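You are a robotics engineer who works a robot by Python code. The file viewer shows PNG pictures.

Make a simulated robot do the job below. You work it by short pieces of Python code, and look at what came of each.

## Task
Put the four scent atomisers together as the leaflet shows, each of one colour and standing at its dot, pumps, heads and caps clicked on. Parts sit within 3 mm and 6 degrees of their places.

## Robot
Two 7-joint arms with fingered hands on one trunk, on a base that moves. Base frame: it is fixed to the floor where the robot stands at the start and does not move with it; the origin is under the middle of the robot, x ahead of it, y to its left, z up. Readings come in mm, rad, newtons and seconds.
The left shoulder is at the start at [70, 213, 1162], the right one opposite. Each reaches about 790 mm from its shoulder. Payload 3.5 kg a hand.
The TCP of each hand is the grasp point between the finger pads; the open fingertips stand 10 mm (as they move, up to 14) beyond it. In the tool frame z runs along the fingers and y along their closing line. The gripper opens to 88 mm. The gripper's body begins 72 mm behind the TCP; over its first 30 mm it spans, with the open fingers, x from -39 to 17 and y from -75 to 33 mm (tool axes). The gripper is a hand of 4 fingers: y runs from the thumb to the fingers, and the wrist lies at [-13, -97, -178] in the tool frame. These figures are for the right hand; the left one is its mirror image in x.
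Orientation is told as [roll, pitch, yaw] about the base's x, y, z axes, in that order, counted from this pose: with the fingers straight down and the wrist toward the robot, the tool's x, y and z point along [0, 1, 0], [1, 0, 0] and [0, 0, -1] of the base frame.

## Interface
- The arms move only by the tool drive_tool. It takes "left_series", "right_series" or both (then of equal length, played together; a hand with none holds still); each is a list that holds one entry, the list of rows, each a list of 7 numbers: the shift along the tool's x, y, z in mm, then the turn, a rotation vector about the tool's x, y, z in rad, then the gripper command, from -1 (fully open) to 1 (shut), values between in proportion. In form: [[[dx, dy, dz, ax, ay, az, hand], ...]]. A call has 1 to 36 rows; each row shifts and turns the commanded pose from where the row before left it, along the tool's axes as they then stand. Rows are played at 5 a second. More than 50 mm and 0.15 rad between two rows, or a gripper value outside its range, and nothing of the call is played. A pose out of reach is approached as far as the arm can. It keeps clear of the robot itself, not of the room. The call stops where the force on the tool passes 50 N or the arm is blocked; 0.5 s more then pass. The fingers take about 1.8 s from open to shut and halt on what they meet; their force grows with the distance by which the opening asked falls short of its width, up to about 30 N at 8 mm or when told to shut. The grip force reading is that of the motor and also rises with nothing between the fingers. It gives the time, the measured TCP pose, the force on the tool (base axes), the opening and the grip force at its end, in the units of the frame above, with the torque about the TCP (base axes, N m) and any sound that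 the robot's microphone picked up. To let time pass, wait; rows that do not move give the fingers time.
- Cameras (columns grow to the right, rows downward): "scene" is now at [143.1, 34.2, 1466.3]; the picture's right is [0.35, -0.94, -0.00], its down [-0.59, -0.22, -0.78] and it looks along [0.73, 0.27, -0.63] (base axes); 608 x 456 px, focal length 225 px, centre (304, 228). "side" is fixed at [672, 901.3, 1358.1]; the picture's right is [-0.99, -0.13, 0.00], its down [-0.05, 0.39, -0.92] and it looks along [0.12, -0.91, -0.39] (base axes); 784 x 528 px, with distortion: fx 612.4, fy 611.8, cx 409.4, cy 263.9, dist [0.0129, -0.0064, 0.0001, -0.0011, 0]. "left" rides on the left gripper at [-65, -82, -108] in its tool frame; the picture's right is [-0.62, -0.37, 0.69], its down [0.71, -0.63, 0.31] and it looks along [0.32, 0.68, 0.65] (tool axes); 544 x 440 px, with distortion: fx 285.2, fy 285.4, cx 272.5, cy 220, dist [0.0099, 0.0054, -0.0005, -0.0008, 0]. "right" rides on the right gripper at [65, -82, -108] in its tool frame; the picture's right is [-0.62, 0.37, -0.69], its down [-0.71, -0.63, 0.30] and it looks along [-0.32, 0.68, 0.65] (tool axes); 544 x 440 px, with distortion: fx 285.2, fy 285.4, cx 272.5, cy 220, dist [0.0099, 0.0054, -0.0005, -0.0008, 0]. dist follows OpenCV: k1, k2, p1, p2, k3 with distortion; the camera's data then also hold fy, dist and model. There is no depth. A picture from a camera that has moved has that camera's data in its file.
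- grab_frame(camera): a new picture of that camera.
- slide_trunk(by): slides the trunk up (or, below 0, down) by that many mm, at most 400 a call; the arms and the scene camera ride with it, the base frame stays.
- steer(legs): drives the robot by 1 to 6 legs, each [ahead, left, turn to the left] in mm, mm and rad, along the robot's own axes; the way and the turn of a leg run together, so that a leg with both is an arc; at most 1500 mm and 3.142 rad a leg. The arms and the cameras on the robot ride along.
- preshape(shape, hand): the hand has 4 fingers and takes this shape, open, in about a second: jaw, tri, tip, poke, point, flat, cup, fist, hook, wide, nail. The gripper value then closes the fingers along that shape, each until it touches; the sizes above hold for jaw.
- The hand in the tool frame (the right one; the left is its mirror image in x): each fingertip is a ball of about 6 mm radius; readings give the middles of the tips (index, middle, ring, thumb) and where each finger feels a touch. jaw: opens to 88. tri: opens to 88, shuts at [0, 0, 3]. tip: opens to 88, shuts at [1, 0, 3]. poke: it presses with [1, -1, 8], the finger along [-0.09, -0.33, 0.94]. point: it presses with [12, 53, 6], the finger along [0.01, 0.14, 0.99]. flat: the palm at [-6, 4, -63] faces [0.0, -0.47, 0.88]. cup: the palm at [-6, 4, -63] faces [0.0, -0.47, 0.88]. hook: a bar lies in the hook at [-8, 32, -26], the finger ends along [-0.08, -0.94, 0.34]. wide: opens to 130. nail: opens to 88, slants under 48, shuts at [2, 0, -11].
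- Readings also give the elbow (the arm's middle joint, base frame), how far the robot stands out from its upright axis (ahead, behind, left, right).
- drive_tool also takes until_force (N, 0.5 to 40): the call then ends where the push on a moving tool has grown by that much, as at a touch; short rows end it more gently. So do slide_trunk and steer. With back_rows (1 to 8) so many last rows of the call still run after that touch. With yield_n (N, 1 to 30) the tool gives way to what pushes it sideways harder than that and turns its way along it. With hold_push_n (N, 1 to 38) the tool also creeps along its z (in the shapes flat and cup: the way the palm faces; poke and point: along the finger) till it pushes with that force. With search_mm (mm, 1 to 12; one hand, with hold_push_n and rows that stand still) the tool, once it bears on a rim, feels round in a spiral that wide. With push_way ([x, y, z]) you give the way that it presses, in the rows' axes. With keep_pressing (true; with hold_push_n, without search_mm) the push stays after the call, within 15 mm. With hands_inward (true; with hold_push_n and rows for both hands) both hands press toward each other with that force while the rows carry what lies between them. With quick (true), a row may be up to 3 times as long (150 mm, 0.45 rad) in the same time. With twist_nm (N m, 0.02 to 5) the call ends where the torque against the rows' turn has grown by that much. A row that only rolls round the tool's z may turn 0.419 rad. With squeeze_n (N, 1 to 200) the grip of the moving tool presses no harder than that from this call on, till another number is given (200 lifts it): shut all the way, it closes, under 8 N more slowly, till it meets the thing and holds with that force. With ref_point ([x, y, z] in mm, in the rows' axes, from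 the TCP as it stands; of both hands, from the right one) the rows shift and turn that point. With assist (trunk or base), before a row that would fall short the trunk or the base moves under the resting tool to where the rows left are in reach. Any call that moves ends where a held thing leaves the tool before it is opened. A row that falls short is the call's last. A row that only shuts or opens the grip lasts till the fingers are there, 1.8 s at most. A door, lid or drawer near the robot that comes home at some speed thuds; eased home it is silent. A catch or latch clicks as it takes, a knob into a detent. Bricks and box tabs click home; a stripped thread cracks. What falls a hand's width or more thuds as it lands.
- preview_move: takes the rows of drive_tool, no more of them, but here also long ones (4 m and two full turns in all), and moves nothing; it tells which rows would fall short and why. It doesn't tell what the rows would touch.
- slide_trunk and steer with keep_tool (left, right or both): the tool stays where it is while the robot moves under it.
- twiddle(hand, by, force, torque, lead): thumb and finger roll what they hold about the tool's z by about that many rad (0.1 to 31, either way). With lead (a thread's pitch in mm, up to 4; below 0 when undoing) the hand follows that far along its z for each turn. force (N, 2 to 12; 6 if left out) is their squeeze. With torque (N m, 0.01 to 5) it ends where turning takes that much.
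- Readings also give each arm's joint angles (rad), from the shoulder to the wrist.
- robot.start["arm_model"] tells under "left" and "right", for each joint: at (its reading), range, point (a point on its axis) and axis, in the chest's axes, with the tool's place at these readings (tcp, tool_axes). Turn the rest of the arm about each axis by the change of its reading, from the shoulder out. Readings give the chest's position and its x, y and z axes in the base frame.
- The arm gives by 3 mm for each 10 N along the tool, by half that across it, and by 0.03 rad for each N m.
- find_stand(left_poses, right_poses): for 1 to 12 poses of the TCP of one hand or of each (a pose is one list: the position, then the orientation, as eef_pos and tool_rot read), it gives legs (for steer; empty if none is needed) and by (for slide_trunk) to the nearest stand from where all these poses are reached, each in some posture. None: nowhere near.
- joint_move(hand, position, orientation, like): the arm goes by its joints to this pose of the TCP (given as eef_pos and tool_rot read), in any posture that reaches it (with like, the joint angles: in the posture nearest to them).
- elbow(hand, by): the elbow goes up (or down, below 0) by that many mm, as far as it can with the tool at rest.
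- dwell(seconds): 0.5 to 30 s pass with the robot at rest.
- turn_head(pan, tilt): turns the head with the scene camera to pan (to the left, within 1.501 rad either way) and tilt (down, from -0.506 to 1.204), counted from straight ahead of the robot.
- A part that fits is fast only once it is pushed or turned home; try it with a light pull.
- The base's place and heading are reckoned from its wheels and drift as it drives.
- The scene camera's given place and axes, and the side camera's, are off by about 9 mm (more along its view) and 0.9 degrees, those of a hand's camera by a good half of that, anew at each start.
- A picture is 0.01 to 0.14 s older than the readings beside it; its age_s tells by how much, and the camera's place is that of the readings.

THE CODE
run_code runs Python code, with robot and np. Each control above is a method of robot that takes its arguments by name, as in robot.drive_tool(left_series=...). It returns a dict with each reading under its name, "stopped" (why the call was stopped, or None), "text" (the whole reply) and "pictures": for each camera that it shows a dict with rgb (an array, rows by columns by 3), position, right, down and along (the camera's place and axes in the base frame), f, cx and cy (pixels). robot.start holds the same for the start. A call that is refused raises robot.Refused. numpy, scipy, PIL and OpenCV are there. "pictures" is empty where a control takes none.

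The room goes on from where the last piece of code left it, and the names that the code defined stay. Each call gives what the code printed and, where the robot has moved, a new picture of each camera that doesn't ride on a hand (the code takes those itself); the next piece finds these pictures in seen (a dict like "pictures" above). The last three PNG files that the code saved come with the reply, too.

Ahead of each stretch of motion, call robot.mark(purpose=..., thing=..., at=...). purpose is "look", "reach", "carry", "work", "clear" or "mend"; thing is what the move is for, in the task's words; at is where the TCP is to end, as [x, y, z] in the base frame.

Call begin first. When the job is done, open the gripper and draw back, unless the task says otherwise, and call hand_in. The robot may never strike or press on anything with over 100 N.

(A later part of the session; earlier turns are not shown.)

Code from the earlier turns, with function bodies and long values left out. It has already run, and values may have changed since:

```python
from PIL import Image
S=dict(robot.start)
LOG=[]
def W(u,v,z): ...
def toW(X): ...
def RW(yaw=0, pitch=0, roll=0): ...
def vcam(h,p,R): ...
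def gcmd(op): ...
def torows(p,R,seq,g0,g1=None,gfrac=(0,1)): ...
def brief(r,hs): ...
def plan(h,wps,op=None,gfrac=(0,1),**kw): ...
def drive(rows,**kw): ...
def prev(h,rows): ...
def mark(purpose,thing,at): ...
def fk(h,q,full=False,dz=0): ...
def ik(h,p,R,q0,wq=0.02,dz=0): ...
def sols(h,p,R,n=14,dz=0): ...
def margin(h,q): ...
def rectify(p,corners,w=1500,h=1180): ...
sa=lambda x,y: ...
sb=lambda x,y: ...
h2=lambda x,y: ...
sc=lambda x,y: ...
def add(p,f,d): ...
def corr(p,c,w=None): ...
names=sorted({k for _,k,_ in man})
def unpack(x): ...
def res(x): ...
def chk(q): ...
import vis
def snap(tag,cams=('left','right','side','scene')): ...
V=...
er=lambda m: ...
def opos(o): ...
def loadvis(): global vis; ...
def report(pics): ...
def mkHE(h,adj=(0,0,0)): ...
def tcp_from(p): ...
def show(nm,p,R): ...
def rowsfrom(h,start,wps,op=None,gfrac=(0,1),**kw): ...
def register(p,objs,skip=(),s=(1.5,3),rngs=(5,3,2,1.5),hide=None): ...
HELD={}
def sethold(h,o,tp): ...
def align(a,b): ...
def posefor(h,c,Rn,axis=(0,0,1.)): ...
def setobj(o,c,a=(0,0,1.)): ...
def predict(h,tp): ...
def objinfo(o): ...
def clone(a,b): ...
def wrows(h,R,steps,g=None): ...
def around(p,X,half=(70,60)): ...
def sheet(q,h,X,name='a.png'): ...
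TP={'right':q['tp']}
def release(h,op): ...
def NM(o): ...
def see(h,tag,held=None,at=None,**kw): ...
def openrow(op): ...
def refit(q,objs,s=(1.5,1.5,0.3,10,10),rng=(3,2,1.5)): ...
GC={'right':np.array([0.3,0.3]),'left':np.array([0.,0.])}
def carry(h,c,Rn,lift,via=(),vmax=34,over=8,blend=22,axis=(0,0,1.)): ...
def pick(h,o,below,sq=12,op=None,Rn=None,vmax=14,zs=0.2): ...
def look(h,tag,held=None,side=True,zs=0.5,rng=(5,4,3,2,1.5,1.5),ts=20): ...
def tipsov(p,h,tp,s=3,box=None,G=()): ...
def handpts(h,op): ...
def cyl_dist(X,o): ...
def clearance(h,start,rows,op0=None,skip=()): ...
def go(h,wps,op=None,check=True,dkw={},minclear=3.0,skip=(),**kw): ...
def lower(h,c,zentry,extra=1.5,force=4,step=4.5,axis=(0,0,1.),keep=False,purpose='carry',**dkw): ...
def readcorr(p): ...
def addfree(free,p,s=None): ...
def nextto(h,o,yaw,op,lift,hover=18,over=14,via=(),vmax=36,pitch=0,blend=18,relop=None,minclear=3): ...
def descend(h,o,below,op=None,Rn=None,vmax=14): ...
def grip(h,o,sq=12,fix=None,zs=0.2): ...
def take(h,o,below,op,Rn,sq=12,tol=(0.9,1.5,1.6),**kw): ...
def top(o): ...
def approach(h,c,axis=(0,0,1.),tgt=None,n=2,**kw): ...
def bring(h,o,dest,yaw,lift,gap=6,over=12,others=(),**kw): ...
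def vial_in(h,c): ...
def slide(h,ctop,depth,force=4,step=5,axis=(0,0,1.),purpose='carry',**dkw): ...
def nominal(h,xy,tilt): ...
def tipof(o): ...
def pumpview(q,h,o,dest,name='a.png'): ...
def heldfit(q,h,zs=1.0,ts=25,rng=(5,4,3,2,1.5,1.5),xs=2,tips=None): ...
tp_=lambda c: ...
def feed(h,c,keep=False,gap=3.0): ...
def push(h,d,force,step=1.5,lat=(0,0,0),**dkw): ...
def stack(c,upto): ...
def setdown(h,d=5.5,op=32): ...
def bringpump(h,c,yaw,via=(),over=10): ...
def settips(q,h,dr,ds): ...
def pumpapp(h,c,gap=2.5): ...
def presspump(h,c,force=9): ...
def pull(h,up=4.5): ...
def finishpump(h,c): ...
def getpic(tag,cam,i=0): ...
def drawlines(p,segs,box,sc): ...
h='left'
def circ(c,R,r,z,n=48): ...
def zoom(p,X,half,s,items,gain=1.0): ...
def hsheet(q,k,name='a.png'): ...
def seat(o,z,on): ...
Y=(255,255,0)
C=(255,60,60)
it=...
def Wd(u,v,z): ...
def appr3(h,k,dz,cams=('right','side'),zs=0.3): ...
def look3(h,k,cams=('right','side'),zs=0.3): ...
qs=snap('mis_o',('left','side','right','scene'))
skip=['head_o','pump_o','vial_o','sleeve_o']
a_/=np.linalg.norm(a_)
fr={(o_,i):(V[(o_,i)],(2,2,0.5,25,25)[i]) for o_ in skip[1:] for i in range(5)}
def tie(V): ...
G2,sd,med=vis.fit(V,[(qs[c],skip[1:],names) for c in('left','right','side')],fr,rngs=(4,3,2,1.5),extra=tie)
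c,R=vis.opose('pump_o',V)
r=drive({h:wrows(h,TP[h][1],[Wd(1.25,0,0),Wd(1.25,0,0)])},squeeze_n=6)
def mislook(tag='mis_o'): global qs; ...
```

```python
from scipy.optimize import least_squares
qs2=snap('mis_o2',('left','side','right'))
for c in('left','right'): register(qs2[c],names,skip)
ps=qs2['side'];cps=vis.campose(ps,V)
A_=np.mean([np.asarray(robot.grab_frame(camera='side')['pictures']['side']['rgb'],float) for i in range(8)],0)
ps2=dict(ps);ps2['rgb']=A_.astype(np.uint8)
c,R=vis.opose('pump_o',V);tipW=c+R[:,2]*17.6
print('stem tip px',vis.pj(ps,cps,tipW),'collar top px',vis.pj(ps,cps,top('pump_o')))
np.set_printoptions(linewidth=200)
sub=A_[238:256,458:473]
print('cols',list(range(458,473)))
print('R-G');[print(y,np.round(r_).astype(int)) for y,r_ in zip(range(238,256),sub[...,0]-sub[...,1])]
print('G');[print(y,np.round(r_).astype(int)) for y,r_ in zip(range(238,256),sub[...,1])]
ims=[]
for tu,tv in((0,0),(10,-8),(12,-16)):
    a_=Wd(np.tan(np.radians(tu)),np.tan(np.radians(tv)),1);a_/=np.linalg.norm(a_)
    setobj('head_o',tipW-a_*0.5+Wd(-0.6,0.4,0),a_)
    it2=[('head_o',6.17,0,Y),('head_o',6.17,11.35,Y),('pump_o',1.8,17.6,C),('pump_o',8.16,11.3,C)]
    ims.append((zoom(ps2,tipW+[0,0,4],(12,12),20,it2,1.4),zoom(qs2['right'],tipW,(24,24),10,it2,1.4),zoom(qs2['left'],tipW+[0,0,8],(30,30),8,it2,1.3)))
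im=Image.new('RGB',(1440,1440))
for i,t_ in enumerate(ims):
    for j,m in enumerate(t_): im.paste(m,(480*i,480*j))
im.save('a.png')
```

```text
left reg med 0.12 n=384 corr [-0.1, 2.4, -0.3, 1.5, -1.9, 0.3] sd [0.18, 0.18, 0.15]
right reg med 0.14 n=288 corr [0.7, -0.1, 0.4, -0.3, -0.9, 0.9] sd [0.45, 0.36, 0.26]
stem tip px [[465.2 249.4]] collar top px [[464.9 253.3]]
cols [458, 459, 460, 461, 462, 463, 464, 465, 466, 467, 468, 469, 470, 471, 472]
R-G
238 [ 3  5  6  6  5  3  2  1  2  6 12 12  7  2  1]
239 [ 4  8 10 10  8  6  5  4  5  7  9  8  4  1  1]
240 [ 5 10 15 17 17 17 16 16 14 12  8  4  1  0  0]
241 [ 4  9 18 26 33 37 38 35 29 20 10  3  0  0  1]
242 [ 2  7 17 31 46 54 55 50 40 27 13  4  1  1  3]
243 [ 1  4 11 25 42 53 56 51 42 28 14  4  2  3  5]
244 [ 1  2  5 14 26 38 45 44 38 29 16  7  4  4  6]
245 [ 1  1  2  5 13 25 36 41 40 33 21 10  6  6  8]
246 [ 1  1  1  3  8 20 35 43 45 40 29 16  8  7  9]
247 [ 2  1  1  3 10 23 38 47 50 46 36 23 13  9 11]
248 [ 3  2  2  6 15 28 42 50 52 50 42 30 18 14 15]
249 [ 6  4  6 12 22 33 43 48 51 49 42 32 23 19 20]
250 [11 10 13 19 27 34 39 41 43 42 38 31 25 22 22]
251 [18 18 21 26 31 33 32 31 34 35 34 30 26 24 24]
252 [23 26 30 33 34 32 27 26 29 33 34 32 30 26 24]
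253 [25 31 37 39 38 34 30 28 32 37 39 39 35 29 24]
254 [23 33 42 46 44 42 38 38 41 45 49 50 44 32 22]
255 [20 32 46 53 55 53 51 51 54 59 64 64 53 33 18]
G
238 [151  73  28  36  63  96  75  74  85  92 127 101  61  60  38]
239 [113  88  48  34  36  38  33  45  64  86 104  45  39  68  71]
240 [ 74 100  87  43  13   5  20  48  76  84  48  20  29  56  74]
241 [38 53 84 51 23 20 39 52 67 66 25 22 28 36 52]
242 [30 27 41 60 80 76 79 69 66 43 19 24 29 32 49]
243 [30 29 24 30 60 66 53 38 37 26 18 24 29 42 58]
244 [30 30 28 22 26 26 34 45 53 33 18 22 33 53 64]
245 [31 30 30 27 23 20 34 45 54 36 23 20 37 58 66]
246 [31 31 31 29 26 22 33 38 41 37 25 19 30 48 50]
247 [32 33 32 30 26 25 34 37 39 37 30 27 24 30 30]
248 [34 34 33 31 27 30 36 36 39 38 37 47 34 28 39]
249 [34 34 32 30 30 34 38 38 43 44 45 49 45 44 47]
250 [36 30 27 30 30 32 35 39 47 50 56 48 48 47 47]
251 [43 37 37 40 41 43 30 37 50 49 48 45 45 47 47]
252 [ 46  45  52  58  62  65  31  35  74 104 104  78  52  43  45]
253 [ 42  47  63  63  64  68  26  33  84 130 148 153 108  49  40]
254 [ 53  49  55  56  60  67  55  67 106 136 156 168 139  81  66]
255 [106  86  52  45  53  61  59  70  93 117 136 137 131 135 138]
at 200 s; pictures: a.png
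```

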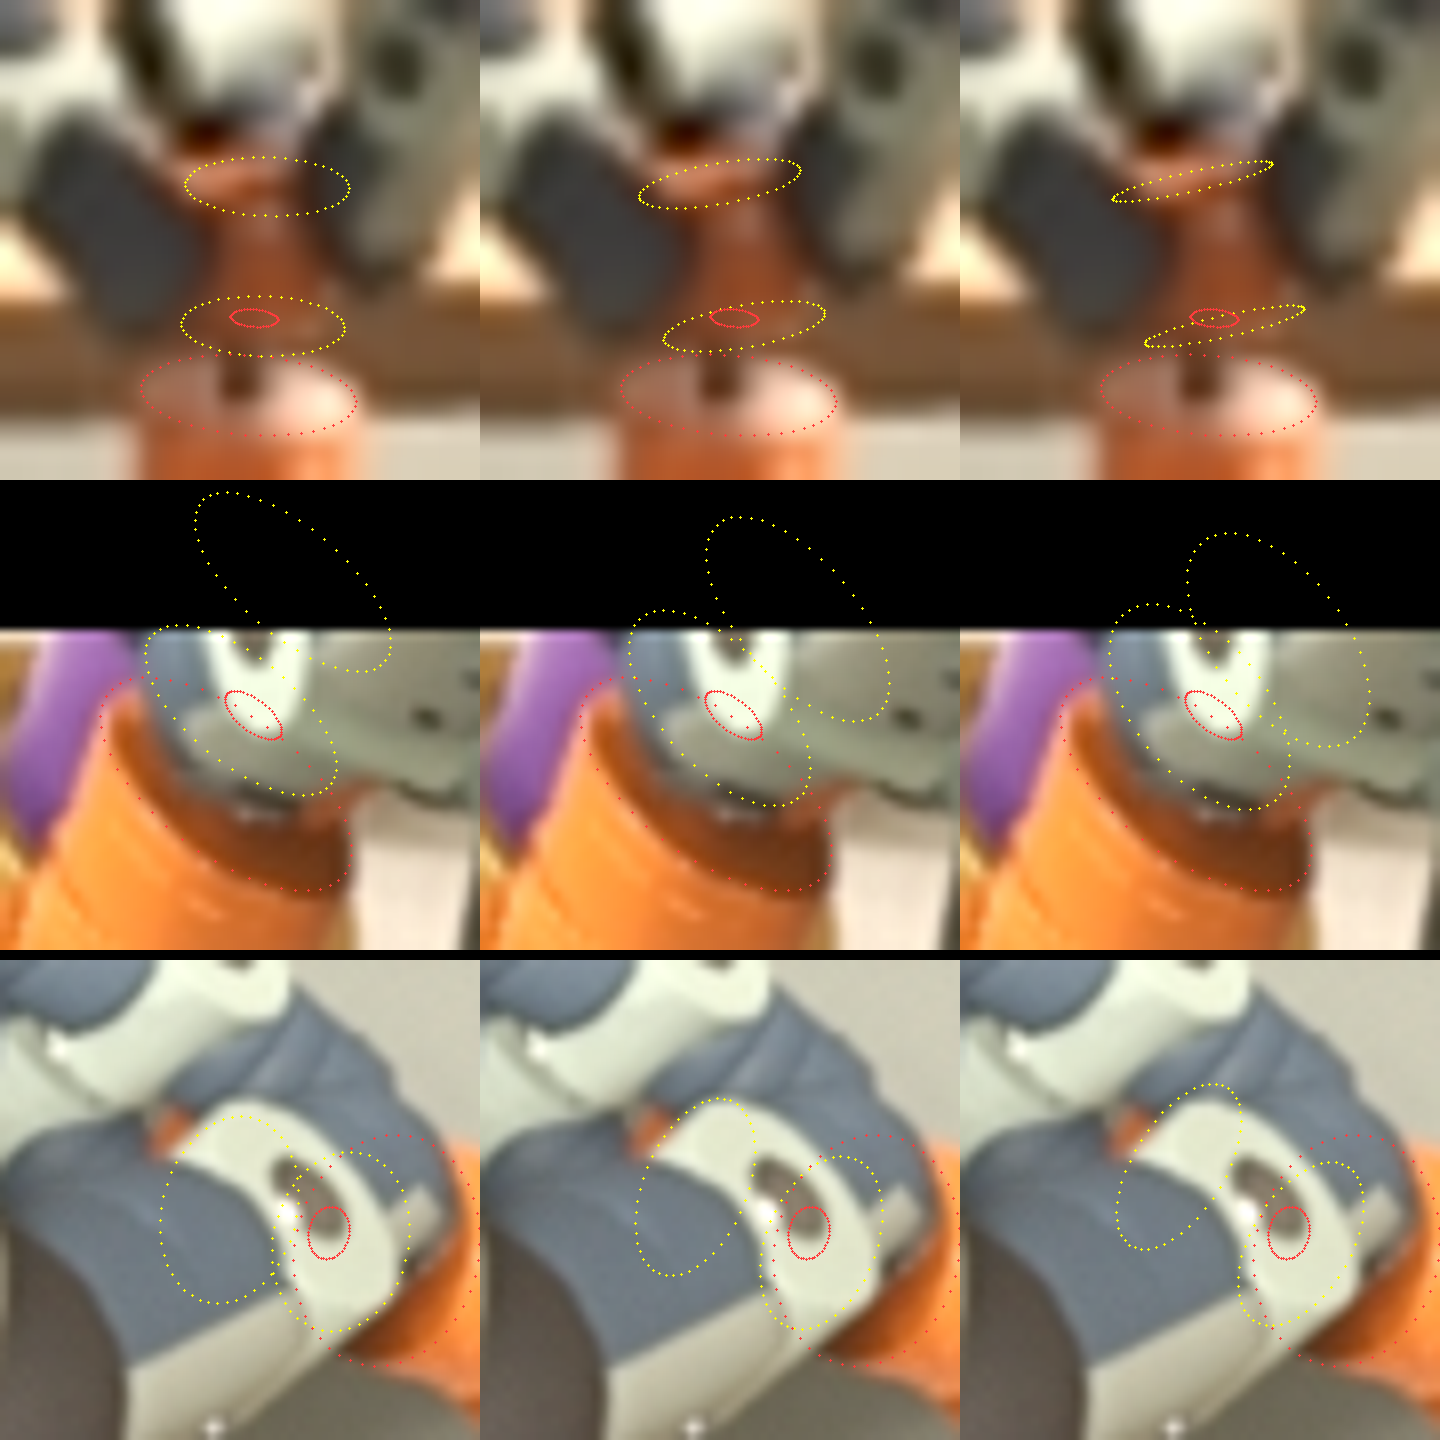

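```python
a_=Wd(np.tan(np.radians(12)),np.tan(np.radians(-15)),1);a_/=np.linalg.norm(a_)
setobj('head_o',W(694.8,-125,1008.6),a_);sethold(h,'head_o',TP[h])
setobj('pump_o',W(696.2,-124.4,991.5));setobj('vial_o',W(696.2,-124.5,934.7));setobj('sleeve_o',W(696.2,-124.5,931.02))
t=np.array(W(812,-118,936.5));mark('mend',NM('head_o'),t-[0,0,4.5]);p0=TP[h][0]
go(h,[(p0+[0,0,16],None),(W(770,-120,1030),None),(W(812,-118,985),None),(t,None)],vmax=40,blend=14,skip=('pump_o',),minclear=2)
q=see(h,'mend_o');sheet(q,h,TP[h][0]-[0,0,8]);print(S['left_fingertips'])
```

```text
held head_o origin in tool [-2.0, 2.09, 9.18] tilt deg [-1.07, 19.33]
clear [(11.2, 'vial_o', 1), (29.5, 'sleeve_o', 1), (36.8, 'pump_u', 1), (40.4, 'vial_u', 1)]
t=202.2 left W=[810.91, -120.3, 939.0] rpy=[1.15, -1.09, -45.15] F=[0.7, -0.2, -0.3] M=[0.01, 0.0, -0.01] open=1.8 gf=5.8 stop=None
   >> left joints allow a turn about the tool's z of: [1.745, -0.873] | heard: pop
    left_touch [[-4.8, 3.5, 8.0], [5.1, 8.8, 5.6], None, [-1.1, -1.9, 2.6]]
left reg med 0.11 n=96 corr [0.3, 1.6, -1.3, -1.8, -1.9, -0.1] sd [0.41, 0.54, 0.85]
vision tcp [812.18, -118.99, 937.43] [1.29, -0.95, -45.05]
[[-7.6, 2.6, 3.1], [6.3, 10.7, 5.2], [21.0, -4.5, -54.5], [-2.4, -5.0, 1.5]]
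at 202 s; pictures: scene, side, a.png
```

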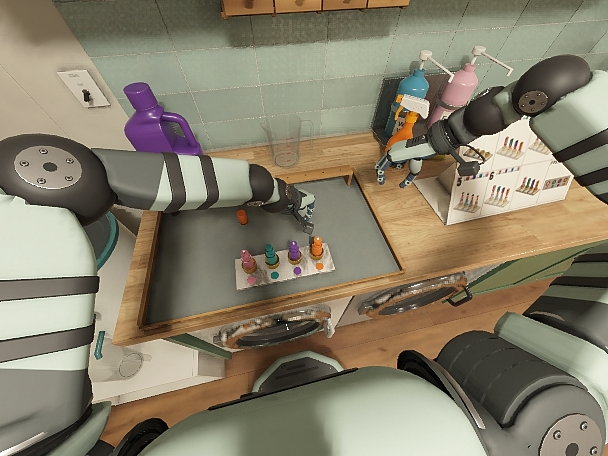

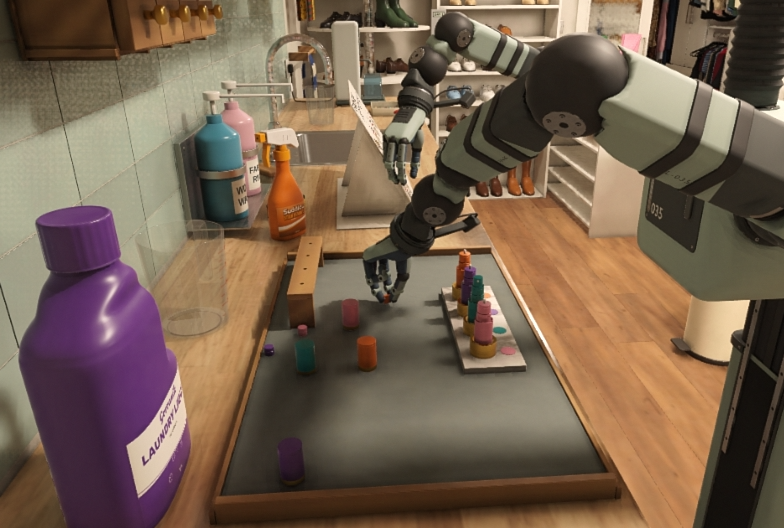

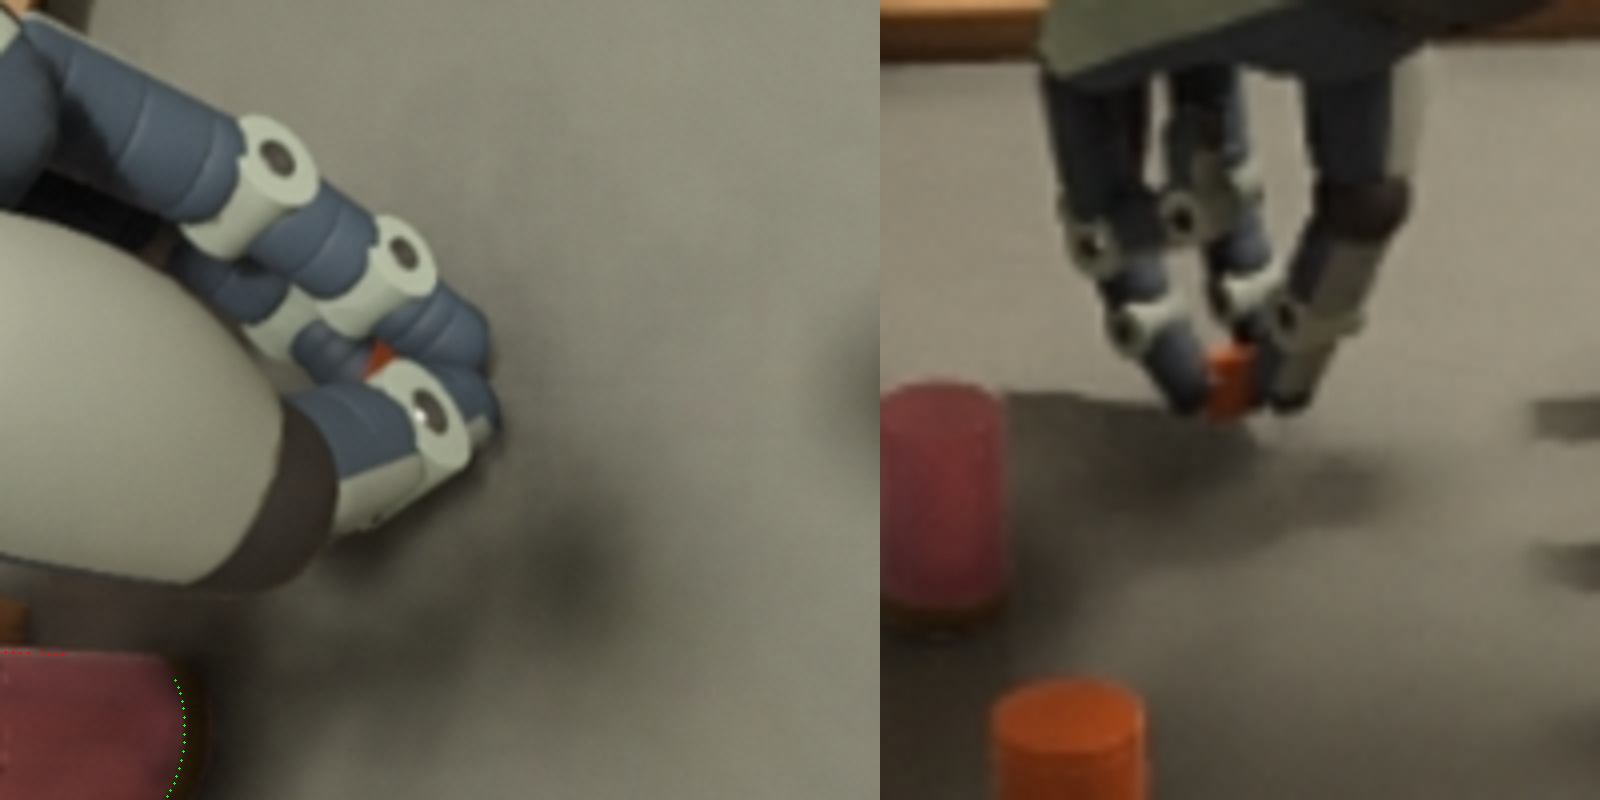

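```python
qs=snap('mend_o2',('left','side','right'))
register(qs['right'],names,skip)
fr={(o_,i):(V[(o_,i)],(2,2,1.5,20,20)[i]) for o_ in skip[1:] for i in range(5)}
G2,sd,med=vis.fit(V,[(qs[c],skip[1:],[n for n in names if n!='head_o']) for c in('right','side')],fr,rngs=(4,3,2,1.5))
for o_ in skip[1:]: print(objinfo(o_),[round(float(sd[(o_,i)]),2) for i in range(3)])
a=vis.overlay(qs['right'],V,G2,(50,0,170,100),8);b=vis.overlay(qs['side'],V,G2,(445,240,505,320),10)
im=Image.new('RGB',(1560,800));im.paste(a,(0,0));im.paste(b,(960,0));im.save('a.png')
X=TP[h][0]-[0,0,6]
a=zoom(qs['right'],X,(35,35),11,[],1.4);b=zoom(qs['side'],X,(16,16),24,[],1.5)
im=Image.new('RGB',(1540,770));im.paste(a,(0,0));im.paste(b,(770,0));im.save('b.png')
```

```text
right reg med 0.13 n=154 corr [0.6, -0.0, 0.1, -0.4, -0.8, 1.2] sd [0.49, 0.41, 0.41]
pump_o W=[694.96, -124.35, 992.48] tilt(u,v)deg=[-0.12, -0.11] [0.16, 0.42, 0.3]
vial_o W=[695.31, -124.7, 934.7] tilt(u,v)deg=[-0.45, -0.03] [0.88, 1.75, 1.5]
sleeve_o W=[695.18, -123.92, 931.0] tilt(u,v)deg=[0.06, 0.0] [0.27, 0.94, 0.48]
at 202 s; pictures: a.png, b.png
```

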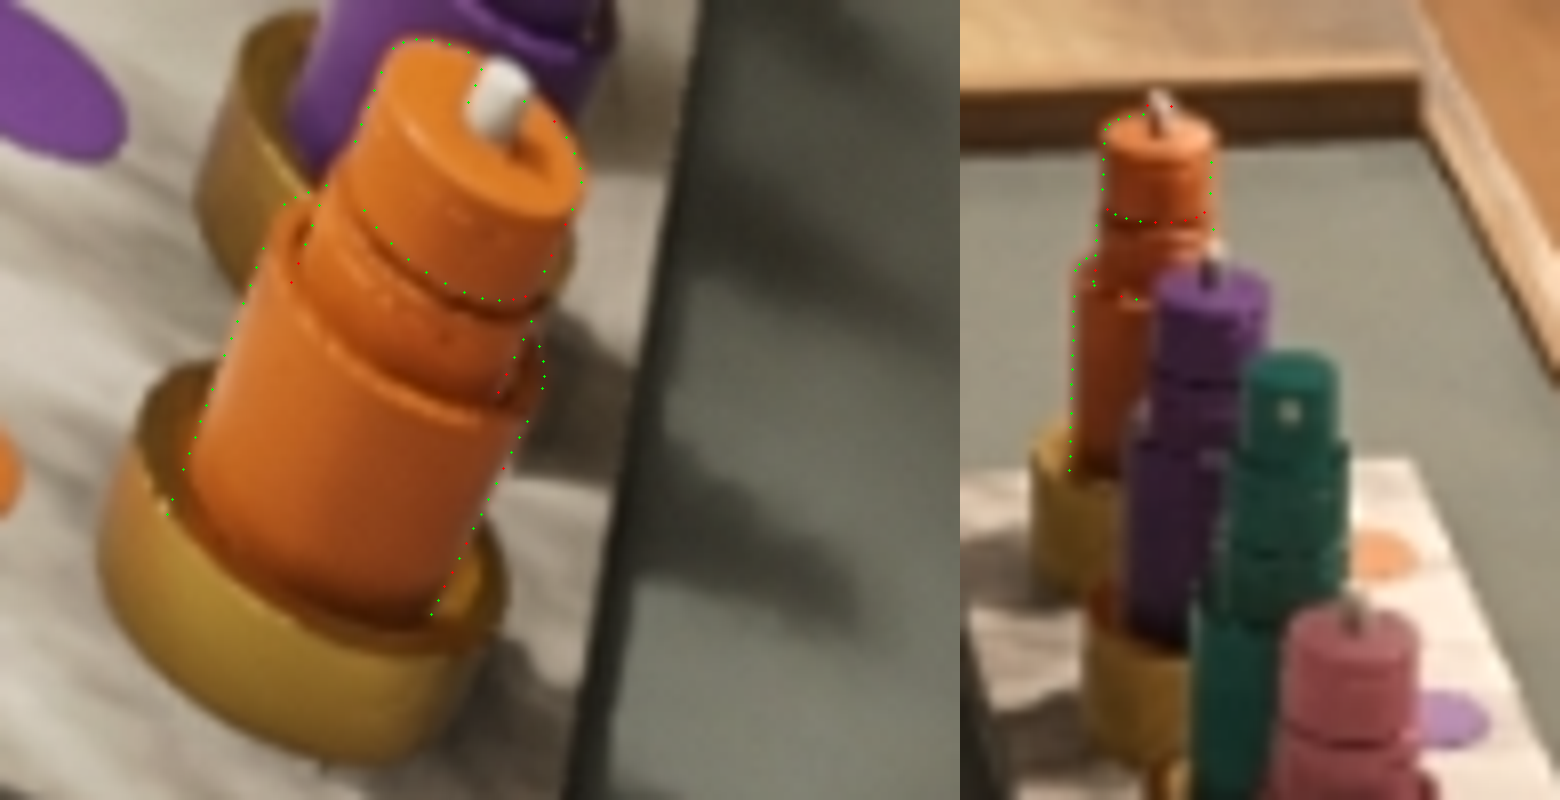

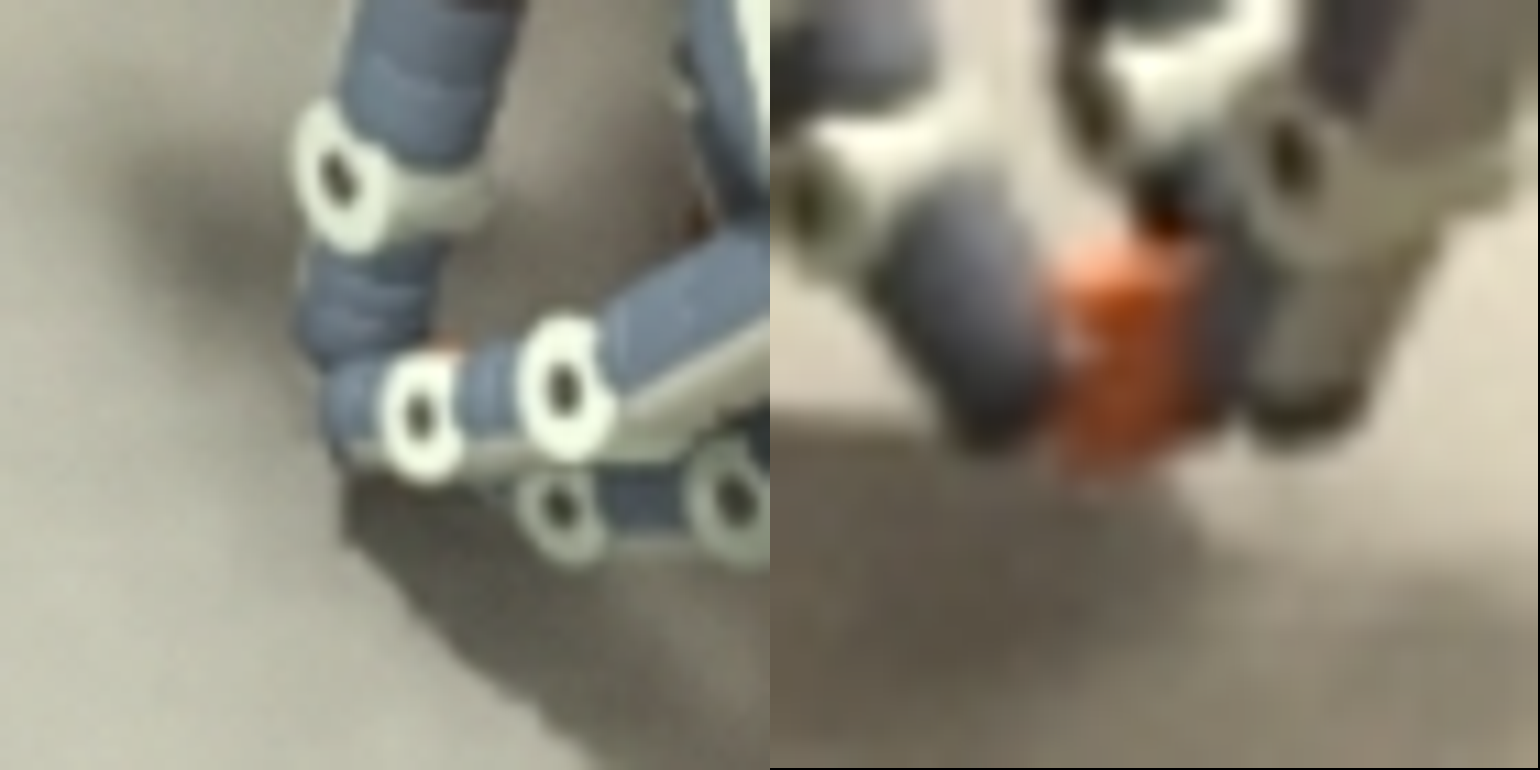

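```python
pr0=[p for p in LOG if p['tag']=='hov_ho_r'][0];ps0=[p for p in LOG if p['tag']=='hov_head_o' and p['cam']=='side'][0]
keep={k:V[k] for k in V if isinstance(k,tuple) and k[0] in skip}
for nm,(a,b) in (('before',(pr0,ps0)),('now',(qs['right'],qs['side']))):
    V.update(keep);setobj('head_o',W(812,-118,926))
    fr={(o_,i):(V[(o_,i)],(2,2,1.5,20,20)[i]) for o_ in skip[1:] for i in range(5)}
    G2,sd,med=vis.fit(V,[(p,skip[1:],[n for n in names if n!='head_o']) for p in(a,b)],fr,rngs=(3,2,1.5))
    print(nm,[objinfo(o_) for o_ in skip[1:]])
im=Image.new('RGB',(1400,840))
for i,p in enumerate((pr0,qs['right'])): im.paste(Image.fromarray(np.asarray(p['rgb'])).crop((80,0,130,60)).resize((700,840),Image.BICUBIC),(700*i,0))
im.save('a.png')
im=Image.new('RGB',(1440,1000))
for i,p in enumerate((ps0,qs['side'])): im.paste(Image.fromarray((np.clip(np.asarray(p['rgb'],float)/255*1.3,0,1)**0.8*255).astype(np.uint8)).crop((450,245,486,295)).resize((720,1000),Image.BICUBIC),(720*i,0))
im.save('b.png')
for p in (ps0,qs['side']):
    a=np.asarray(p['rgb'],float);print(np.round(a[247:272,462:467,0].mean(1)).astype(int))
```

```text
before ['pump_o W=[694.44, -124.46, 991.51] tilt(u,v)deg=[-0.18, -0.12]', 'vial_o W=[695.05, -124.63, 934.69] tilt(u,v)deg=[-0.67, 0.01]', 'sleeve_o W=[695.15, -123.62, 930.96] tilt(u,v)deg=[0.12, -0.09]']
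now ['pump_o W=[694.95, -124.43, 992.55] tilt(u,v)deg=[-0.13, -0.23]', 'vial_o W=[695.44, -125.1, 934.47] tilt(u,v)deg=[-0.6, -0.13]', 'sleeve_o W=[695.16, -123.77, 930.98] tilt(u,v)deg=[0.11, -0.08]']
[193 133  92 135 149 189 200 215 229 177 137 137 131 131 129 123 110 119 125 116 112 111 114 122  87]
[208 138 131 151 172 195 200 221 182 133 134 125 122 119 117 104 129 119 121 111 109 108 109 111  80]
at 202 s; pictures: a.png, b.png
```

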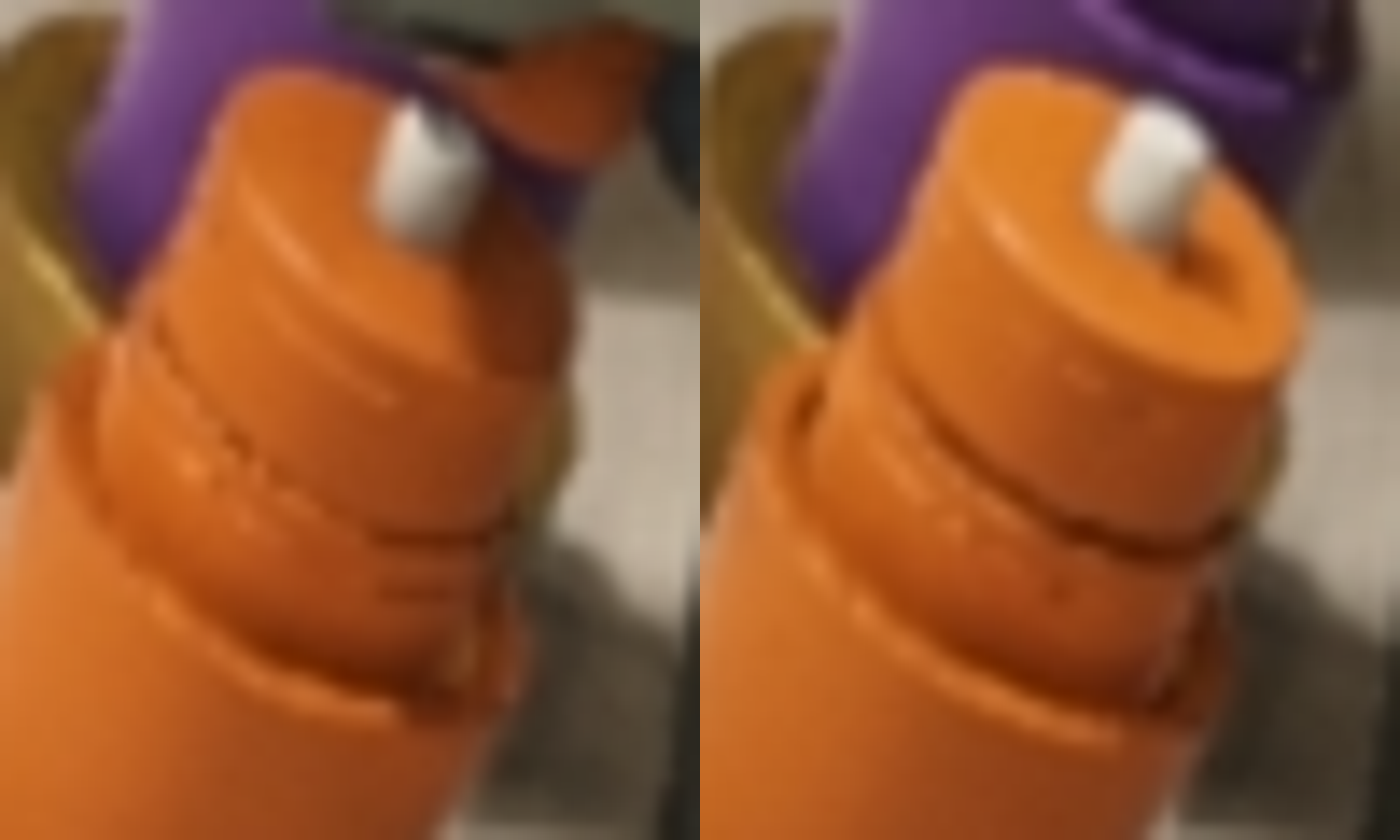

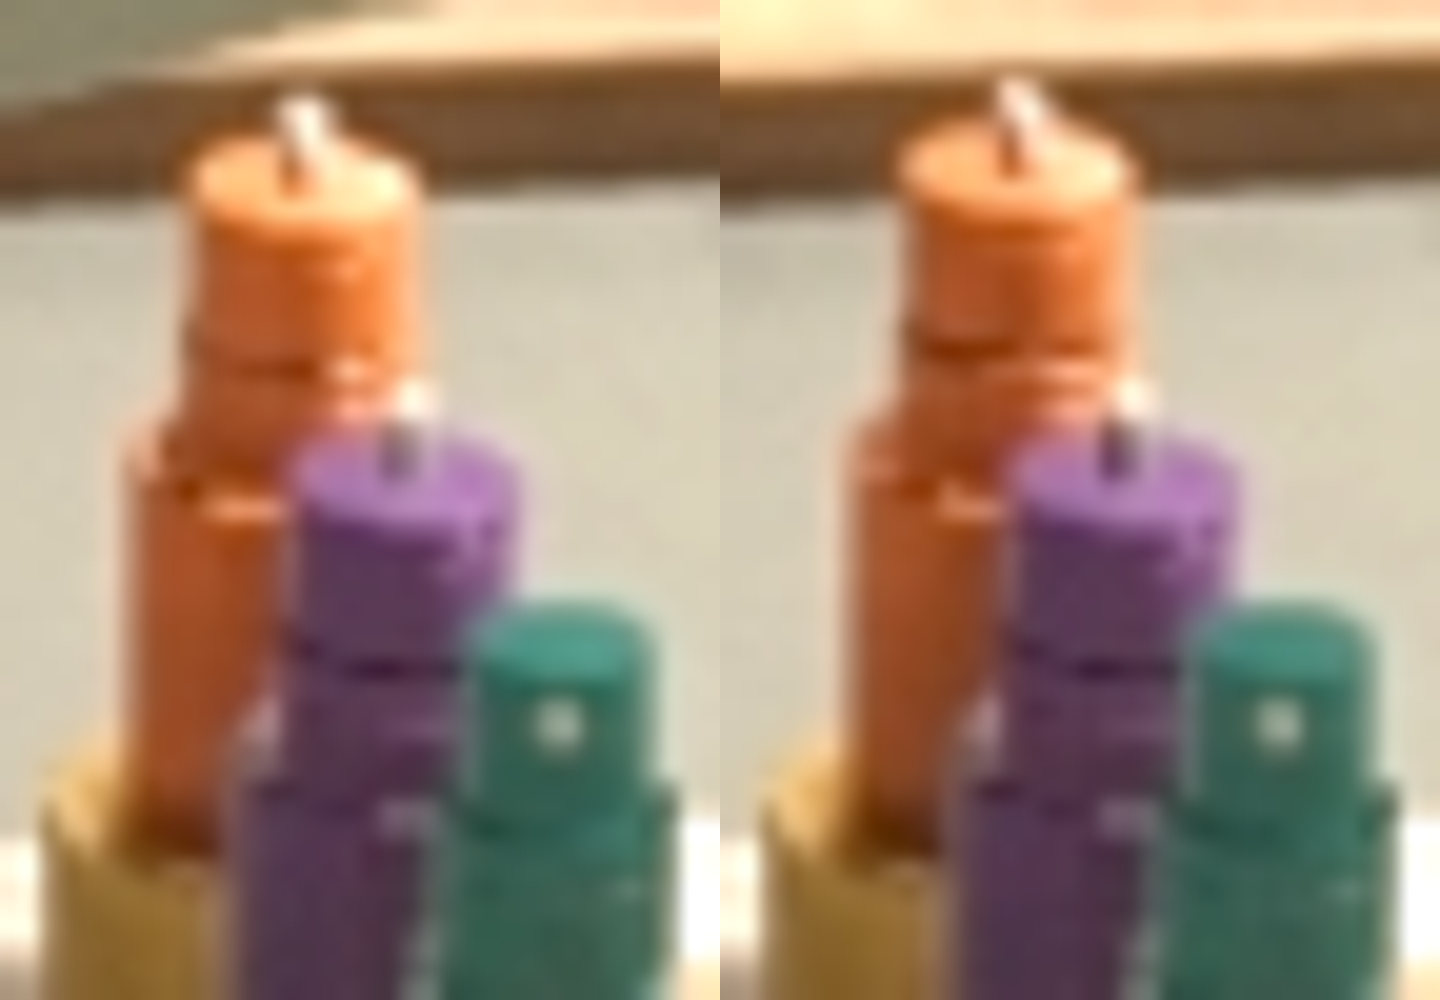

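```python
setobj('pump_o',W(694.95,-124.4,992.55));setobj('vial_o',W(695.0,-124.4,934.7));setobj('sleeve_o',W(695.17,-124.0,931.02))
mark('mend',NM('head_o'),TP[h][0]-[0,0,5])
r=push(h,5.8,1.5,step=1.5)
r=drive({h:[[0,0,0,0,0,0,gcmd(x)] for x in (6,9,13,18,24,28)]});HELD[h]=None
q=see(h,'mend_o3')
p=q['left'];sheet(q,h,TP[h][0]-[0,0,6])
```

```text
t=203.6 left W=[811.21, -120.37, 934.6] rpy=[1.26, -0.97, -44.98] F=[-0.1, 0.2, -0.1] M=[0.0, 0.0, -0.01] open=2.0 gf=6.8 stop=stopped in row 4 (left hand): the force on the tool changed by as much as was asked; the commanded pose now lies on the row's line, as far along as the tool got
   >> left joints allow a turn about the tool's z of: [1.745, -0.873] | stopped in row 4 (left hand): the force on the tool changed by as much as was asked; the commanded pose now lies on the row's line, as far along as the tool got
    left_touch [[-5.0, 3.1, 7.2], [6.3, 9.6, 4.8], None, [-0.8, -1.6, 3.1]]
t=206.0 left W=[811.3, -120.39, 934.7] rpy=[1.26, -0.97, -44.98] F=[-0.6, 0.5, 0.0] M=[0.03, -0.02, 0.02] open=28.2 gf=0.1 stop=None
   >> left joints allow a turn about the tool's z of: [1.745, -0.873]
left reg med 0.20 n=78 corr [-0.7, 2.3, -0.2, -3.2, -1.4, -1.9] sd [0.54, 0.55, 0.9]
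vision tcp [813.33, -118.51, 932.63] [1.27, -0.93, -44.99]
at 206 s; pictures: scene, side, a.png
```

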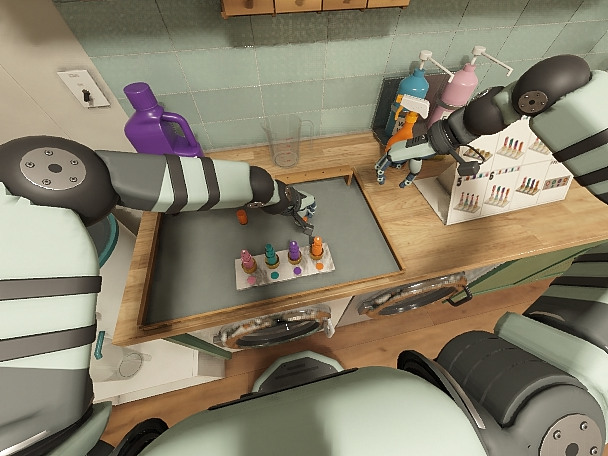

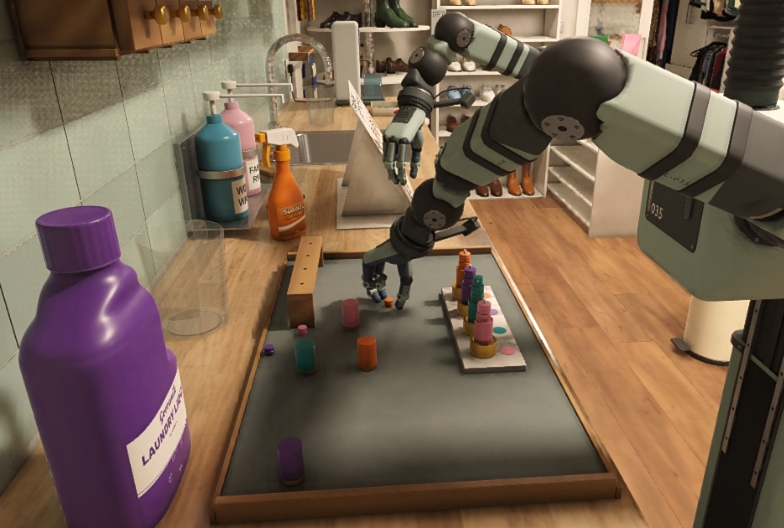

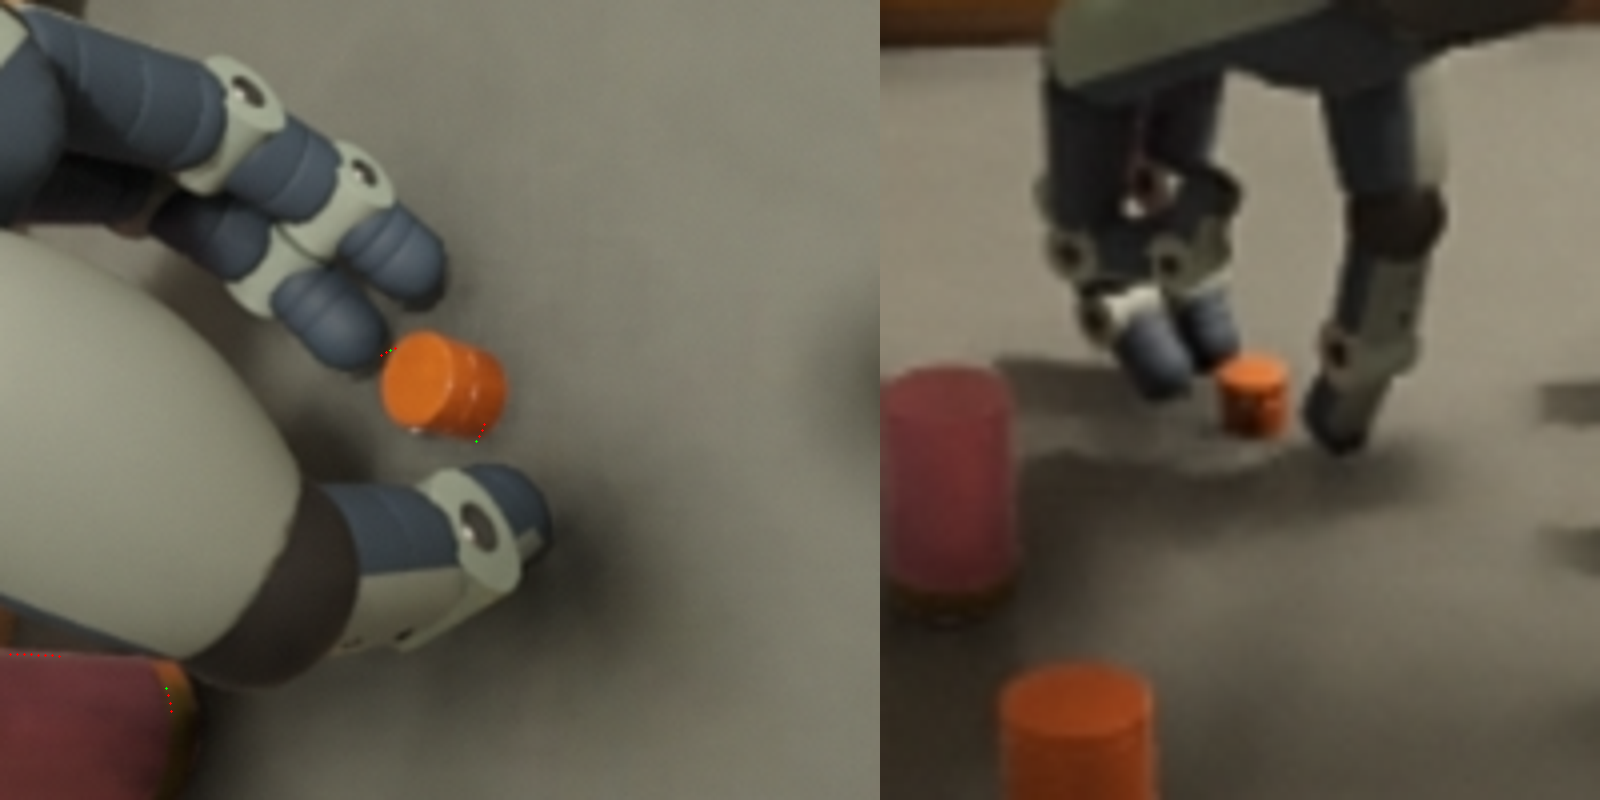

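```python
setobj('head_o',W(813.8,-120,920.94))
q=snap('mend_o4',('left','side','right'));register(q['right'],names,['head_o']);q['G']=register(q['left'],names,['head_o']);q['tp']=tcp_from(q['left'])
refit(q,['head_o'],s=(3,3,0.05,0.5,0.5),rng=(6,4,3,2,1.5));show('tp',*TP[h])
t=top('pump_o')+[0,0,20];mark('mend',NM('pump_o'),t);p0=TP[h][0]
go(h,[(p0+[0,0,60],None),(W(770,-122,1036),RW(-45)),(t+[0,0,12],None),(t,None)],vmax=40,blend=20,op=30,gfrac=(0.3,0.9))
q=see(h,'hov_pump_o2');refit(q,['pump_o'],s=(1,1,0.5,3,3));sheet(q,h,top('pump_o'))
```

```text
right reg med 0.15 n=244 corr [0.6, -0.1, 0.2, -0.6, -0.5, 1.3] sd [0.37, 0.38, 0.34]
left reg med 0.17 n=74 corr [-0.2, 2.0, -1.0, -2.8, -1.1, -0.5] sd [0.45, 0.6, 0.96]
refit head_o W=[812.65, -120.88, 920.96] tilt(u,v)deg=[0.0, -0.0] [56, 22, 25]
tp [812.71, -118.45, 932.19] [1.47, -0.89, -45.09]
clear [(6.4, 'head_o', 1), (14.8, 'pump_o', 8), (20.6, 'vial_o', 8), (34.0, 'pump_u', 8)]
t=208.1 left W=[693.62, -125.81, 1026.0] rpy=[-0.17, 0.11, -44.86] F=[-0.4, -0.1, 0.4] M=[0.01, 0.01, 0.01] open=30.0 gf=0.1 stop=None
   >> left joints allow a turn about the tool's z of: [2.269, -0.698]
left reg med 0.19 n=514 corr [0.9, 2.7, -0.9, 0.8, -4.2, -0.6] sd [0.16, 0.16, 0.14]
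vision tcp [694.57, -123.73, 1024.53] [-0.1, 0.03, -45.01]
refit pump_o W=[694.8, -124.5, 992.74] tilt(u,v)deg=[-0.0, 0.0] [58, 21]
at 208 s; pictures: scene, side, a.png
```

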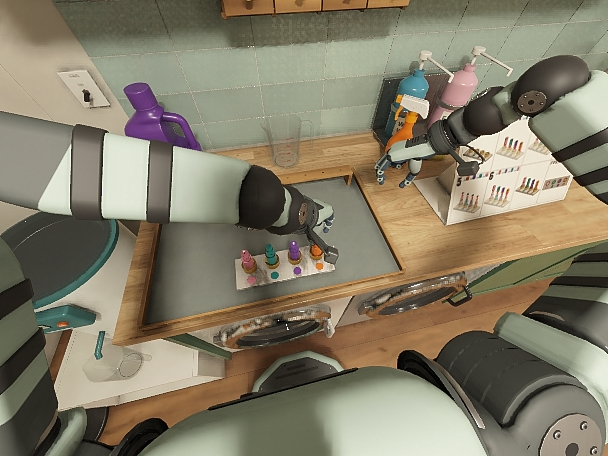

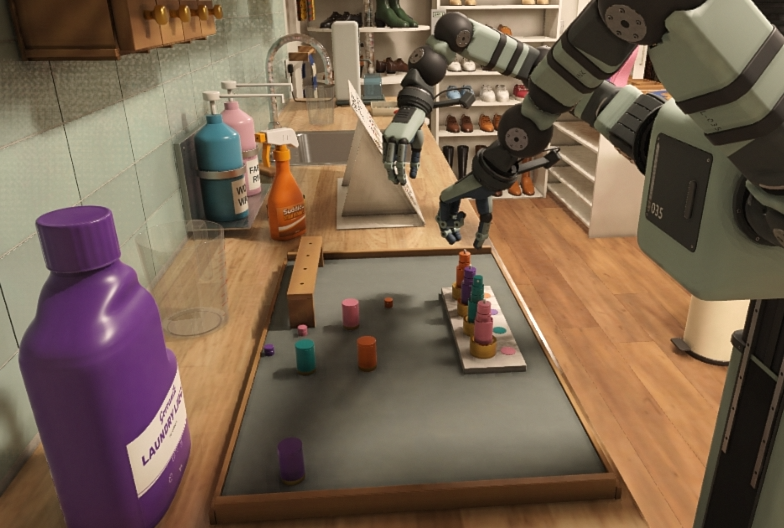

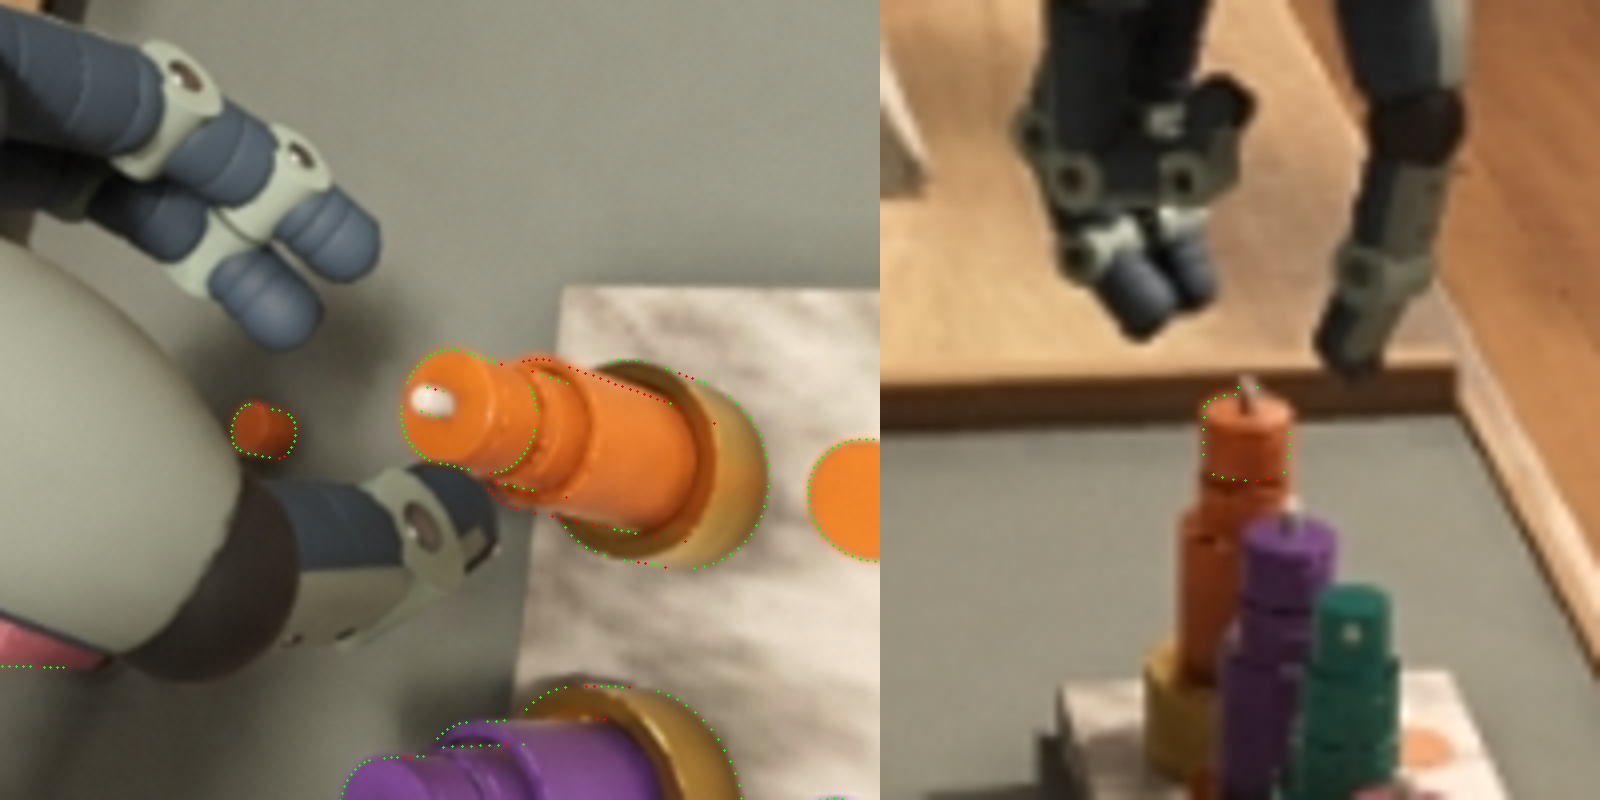

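```python
_mark=mark
def mendmark(purpose,thing,at): _mark('mend',thing,at)
mark=mendmark
GC['left']=np.array([0.2,0.4])
try:
    q=take(h,'pump_o',1.2,30,RW(-45),sq=12,tol=(0.9,1.4,1.5),zs=0.4)
finally: mark=_mark
```

```text
t=209.1 left W=[694.85, -125.37, 1005.3] rpy=[-0.17, 0.11, -44.98] F=[0.3, 0.2, 0.5] M=[0.0, -0.02, 0.0] open=30.0 gf=0.0 stop=None
   >> left joints allow a turn about the tool's z of: [2.269, -0.524]
left reg med 0.19 n=521 corr [0.8, 2.5, -1.8, 0.5, -0.8, 0.1] sd [0.13, 0.13, 0.12]
vision tcp [694.42, -124.3, 1003.38] [-0.06, 0.06, -45.06]
left to go (tool) [-0.07, 0.01, 0.55]
t=211.2 left W=[694.92, -125.49, 1005.5] rpy=[-0.17, 0.11, -44.86] F=[0.0, 0.7, 0.8] M=[0.0, 0.01, -0.04] open=8.9 gf=9.3 stop=None
   >> left joints allow a turn about the tool's z of: [2.269, -0.524]
    left_touch [[-4.5, 5.1, 3.6], [4.5, 6.1, 2.3], None, [0.9, -10.0, 2.5]]
left reg med 0.16 n=452 corr [1.1, 2.9, -1.2, 0.6, -0.8, 0.1] sd [0.16, 0.16, 0.13]
vision tcp [694.8, -124.26, 1002.88] [-0.07, 0.06, -45.05]
moved [-1.19, 1.22, 0.27] pump_o W=[693.61, -123.28, 993.02] tilt(u,v)deg=[-0.28, 0.45] [[-8.1, 8.9, 3.6], [6.7, 9.1, 3.1], [21.2, -6.2, -51.9], [0.3, -14.4, 2.2]]
held pump_o origin in tool [-0.14, -1.52, 9.87] tilt deg [0.04, -0.57]
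at 211 s; pictures: scene, side, b.png
```

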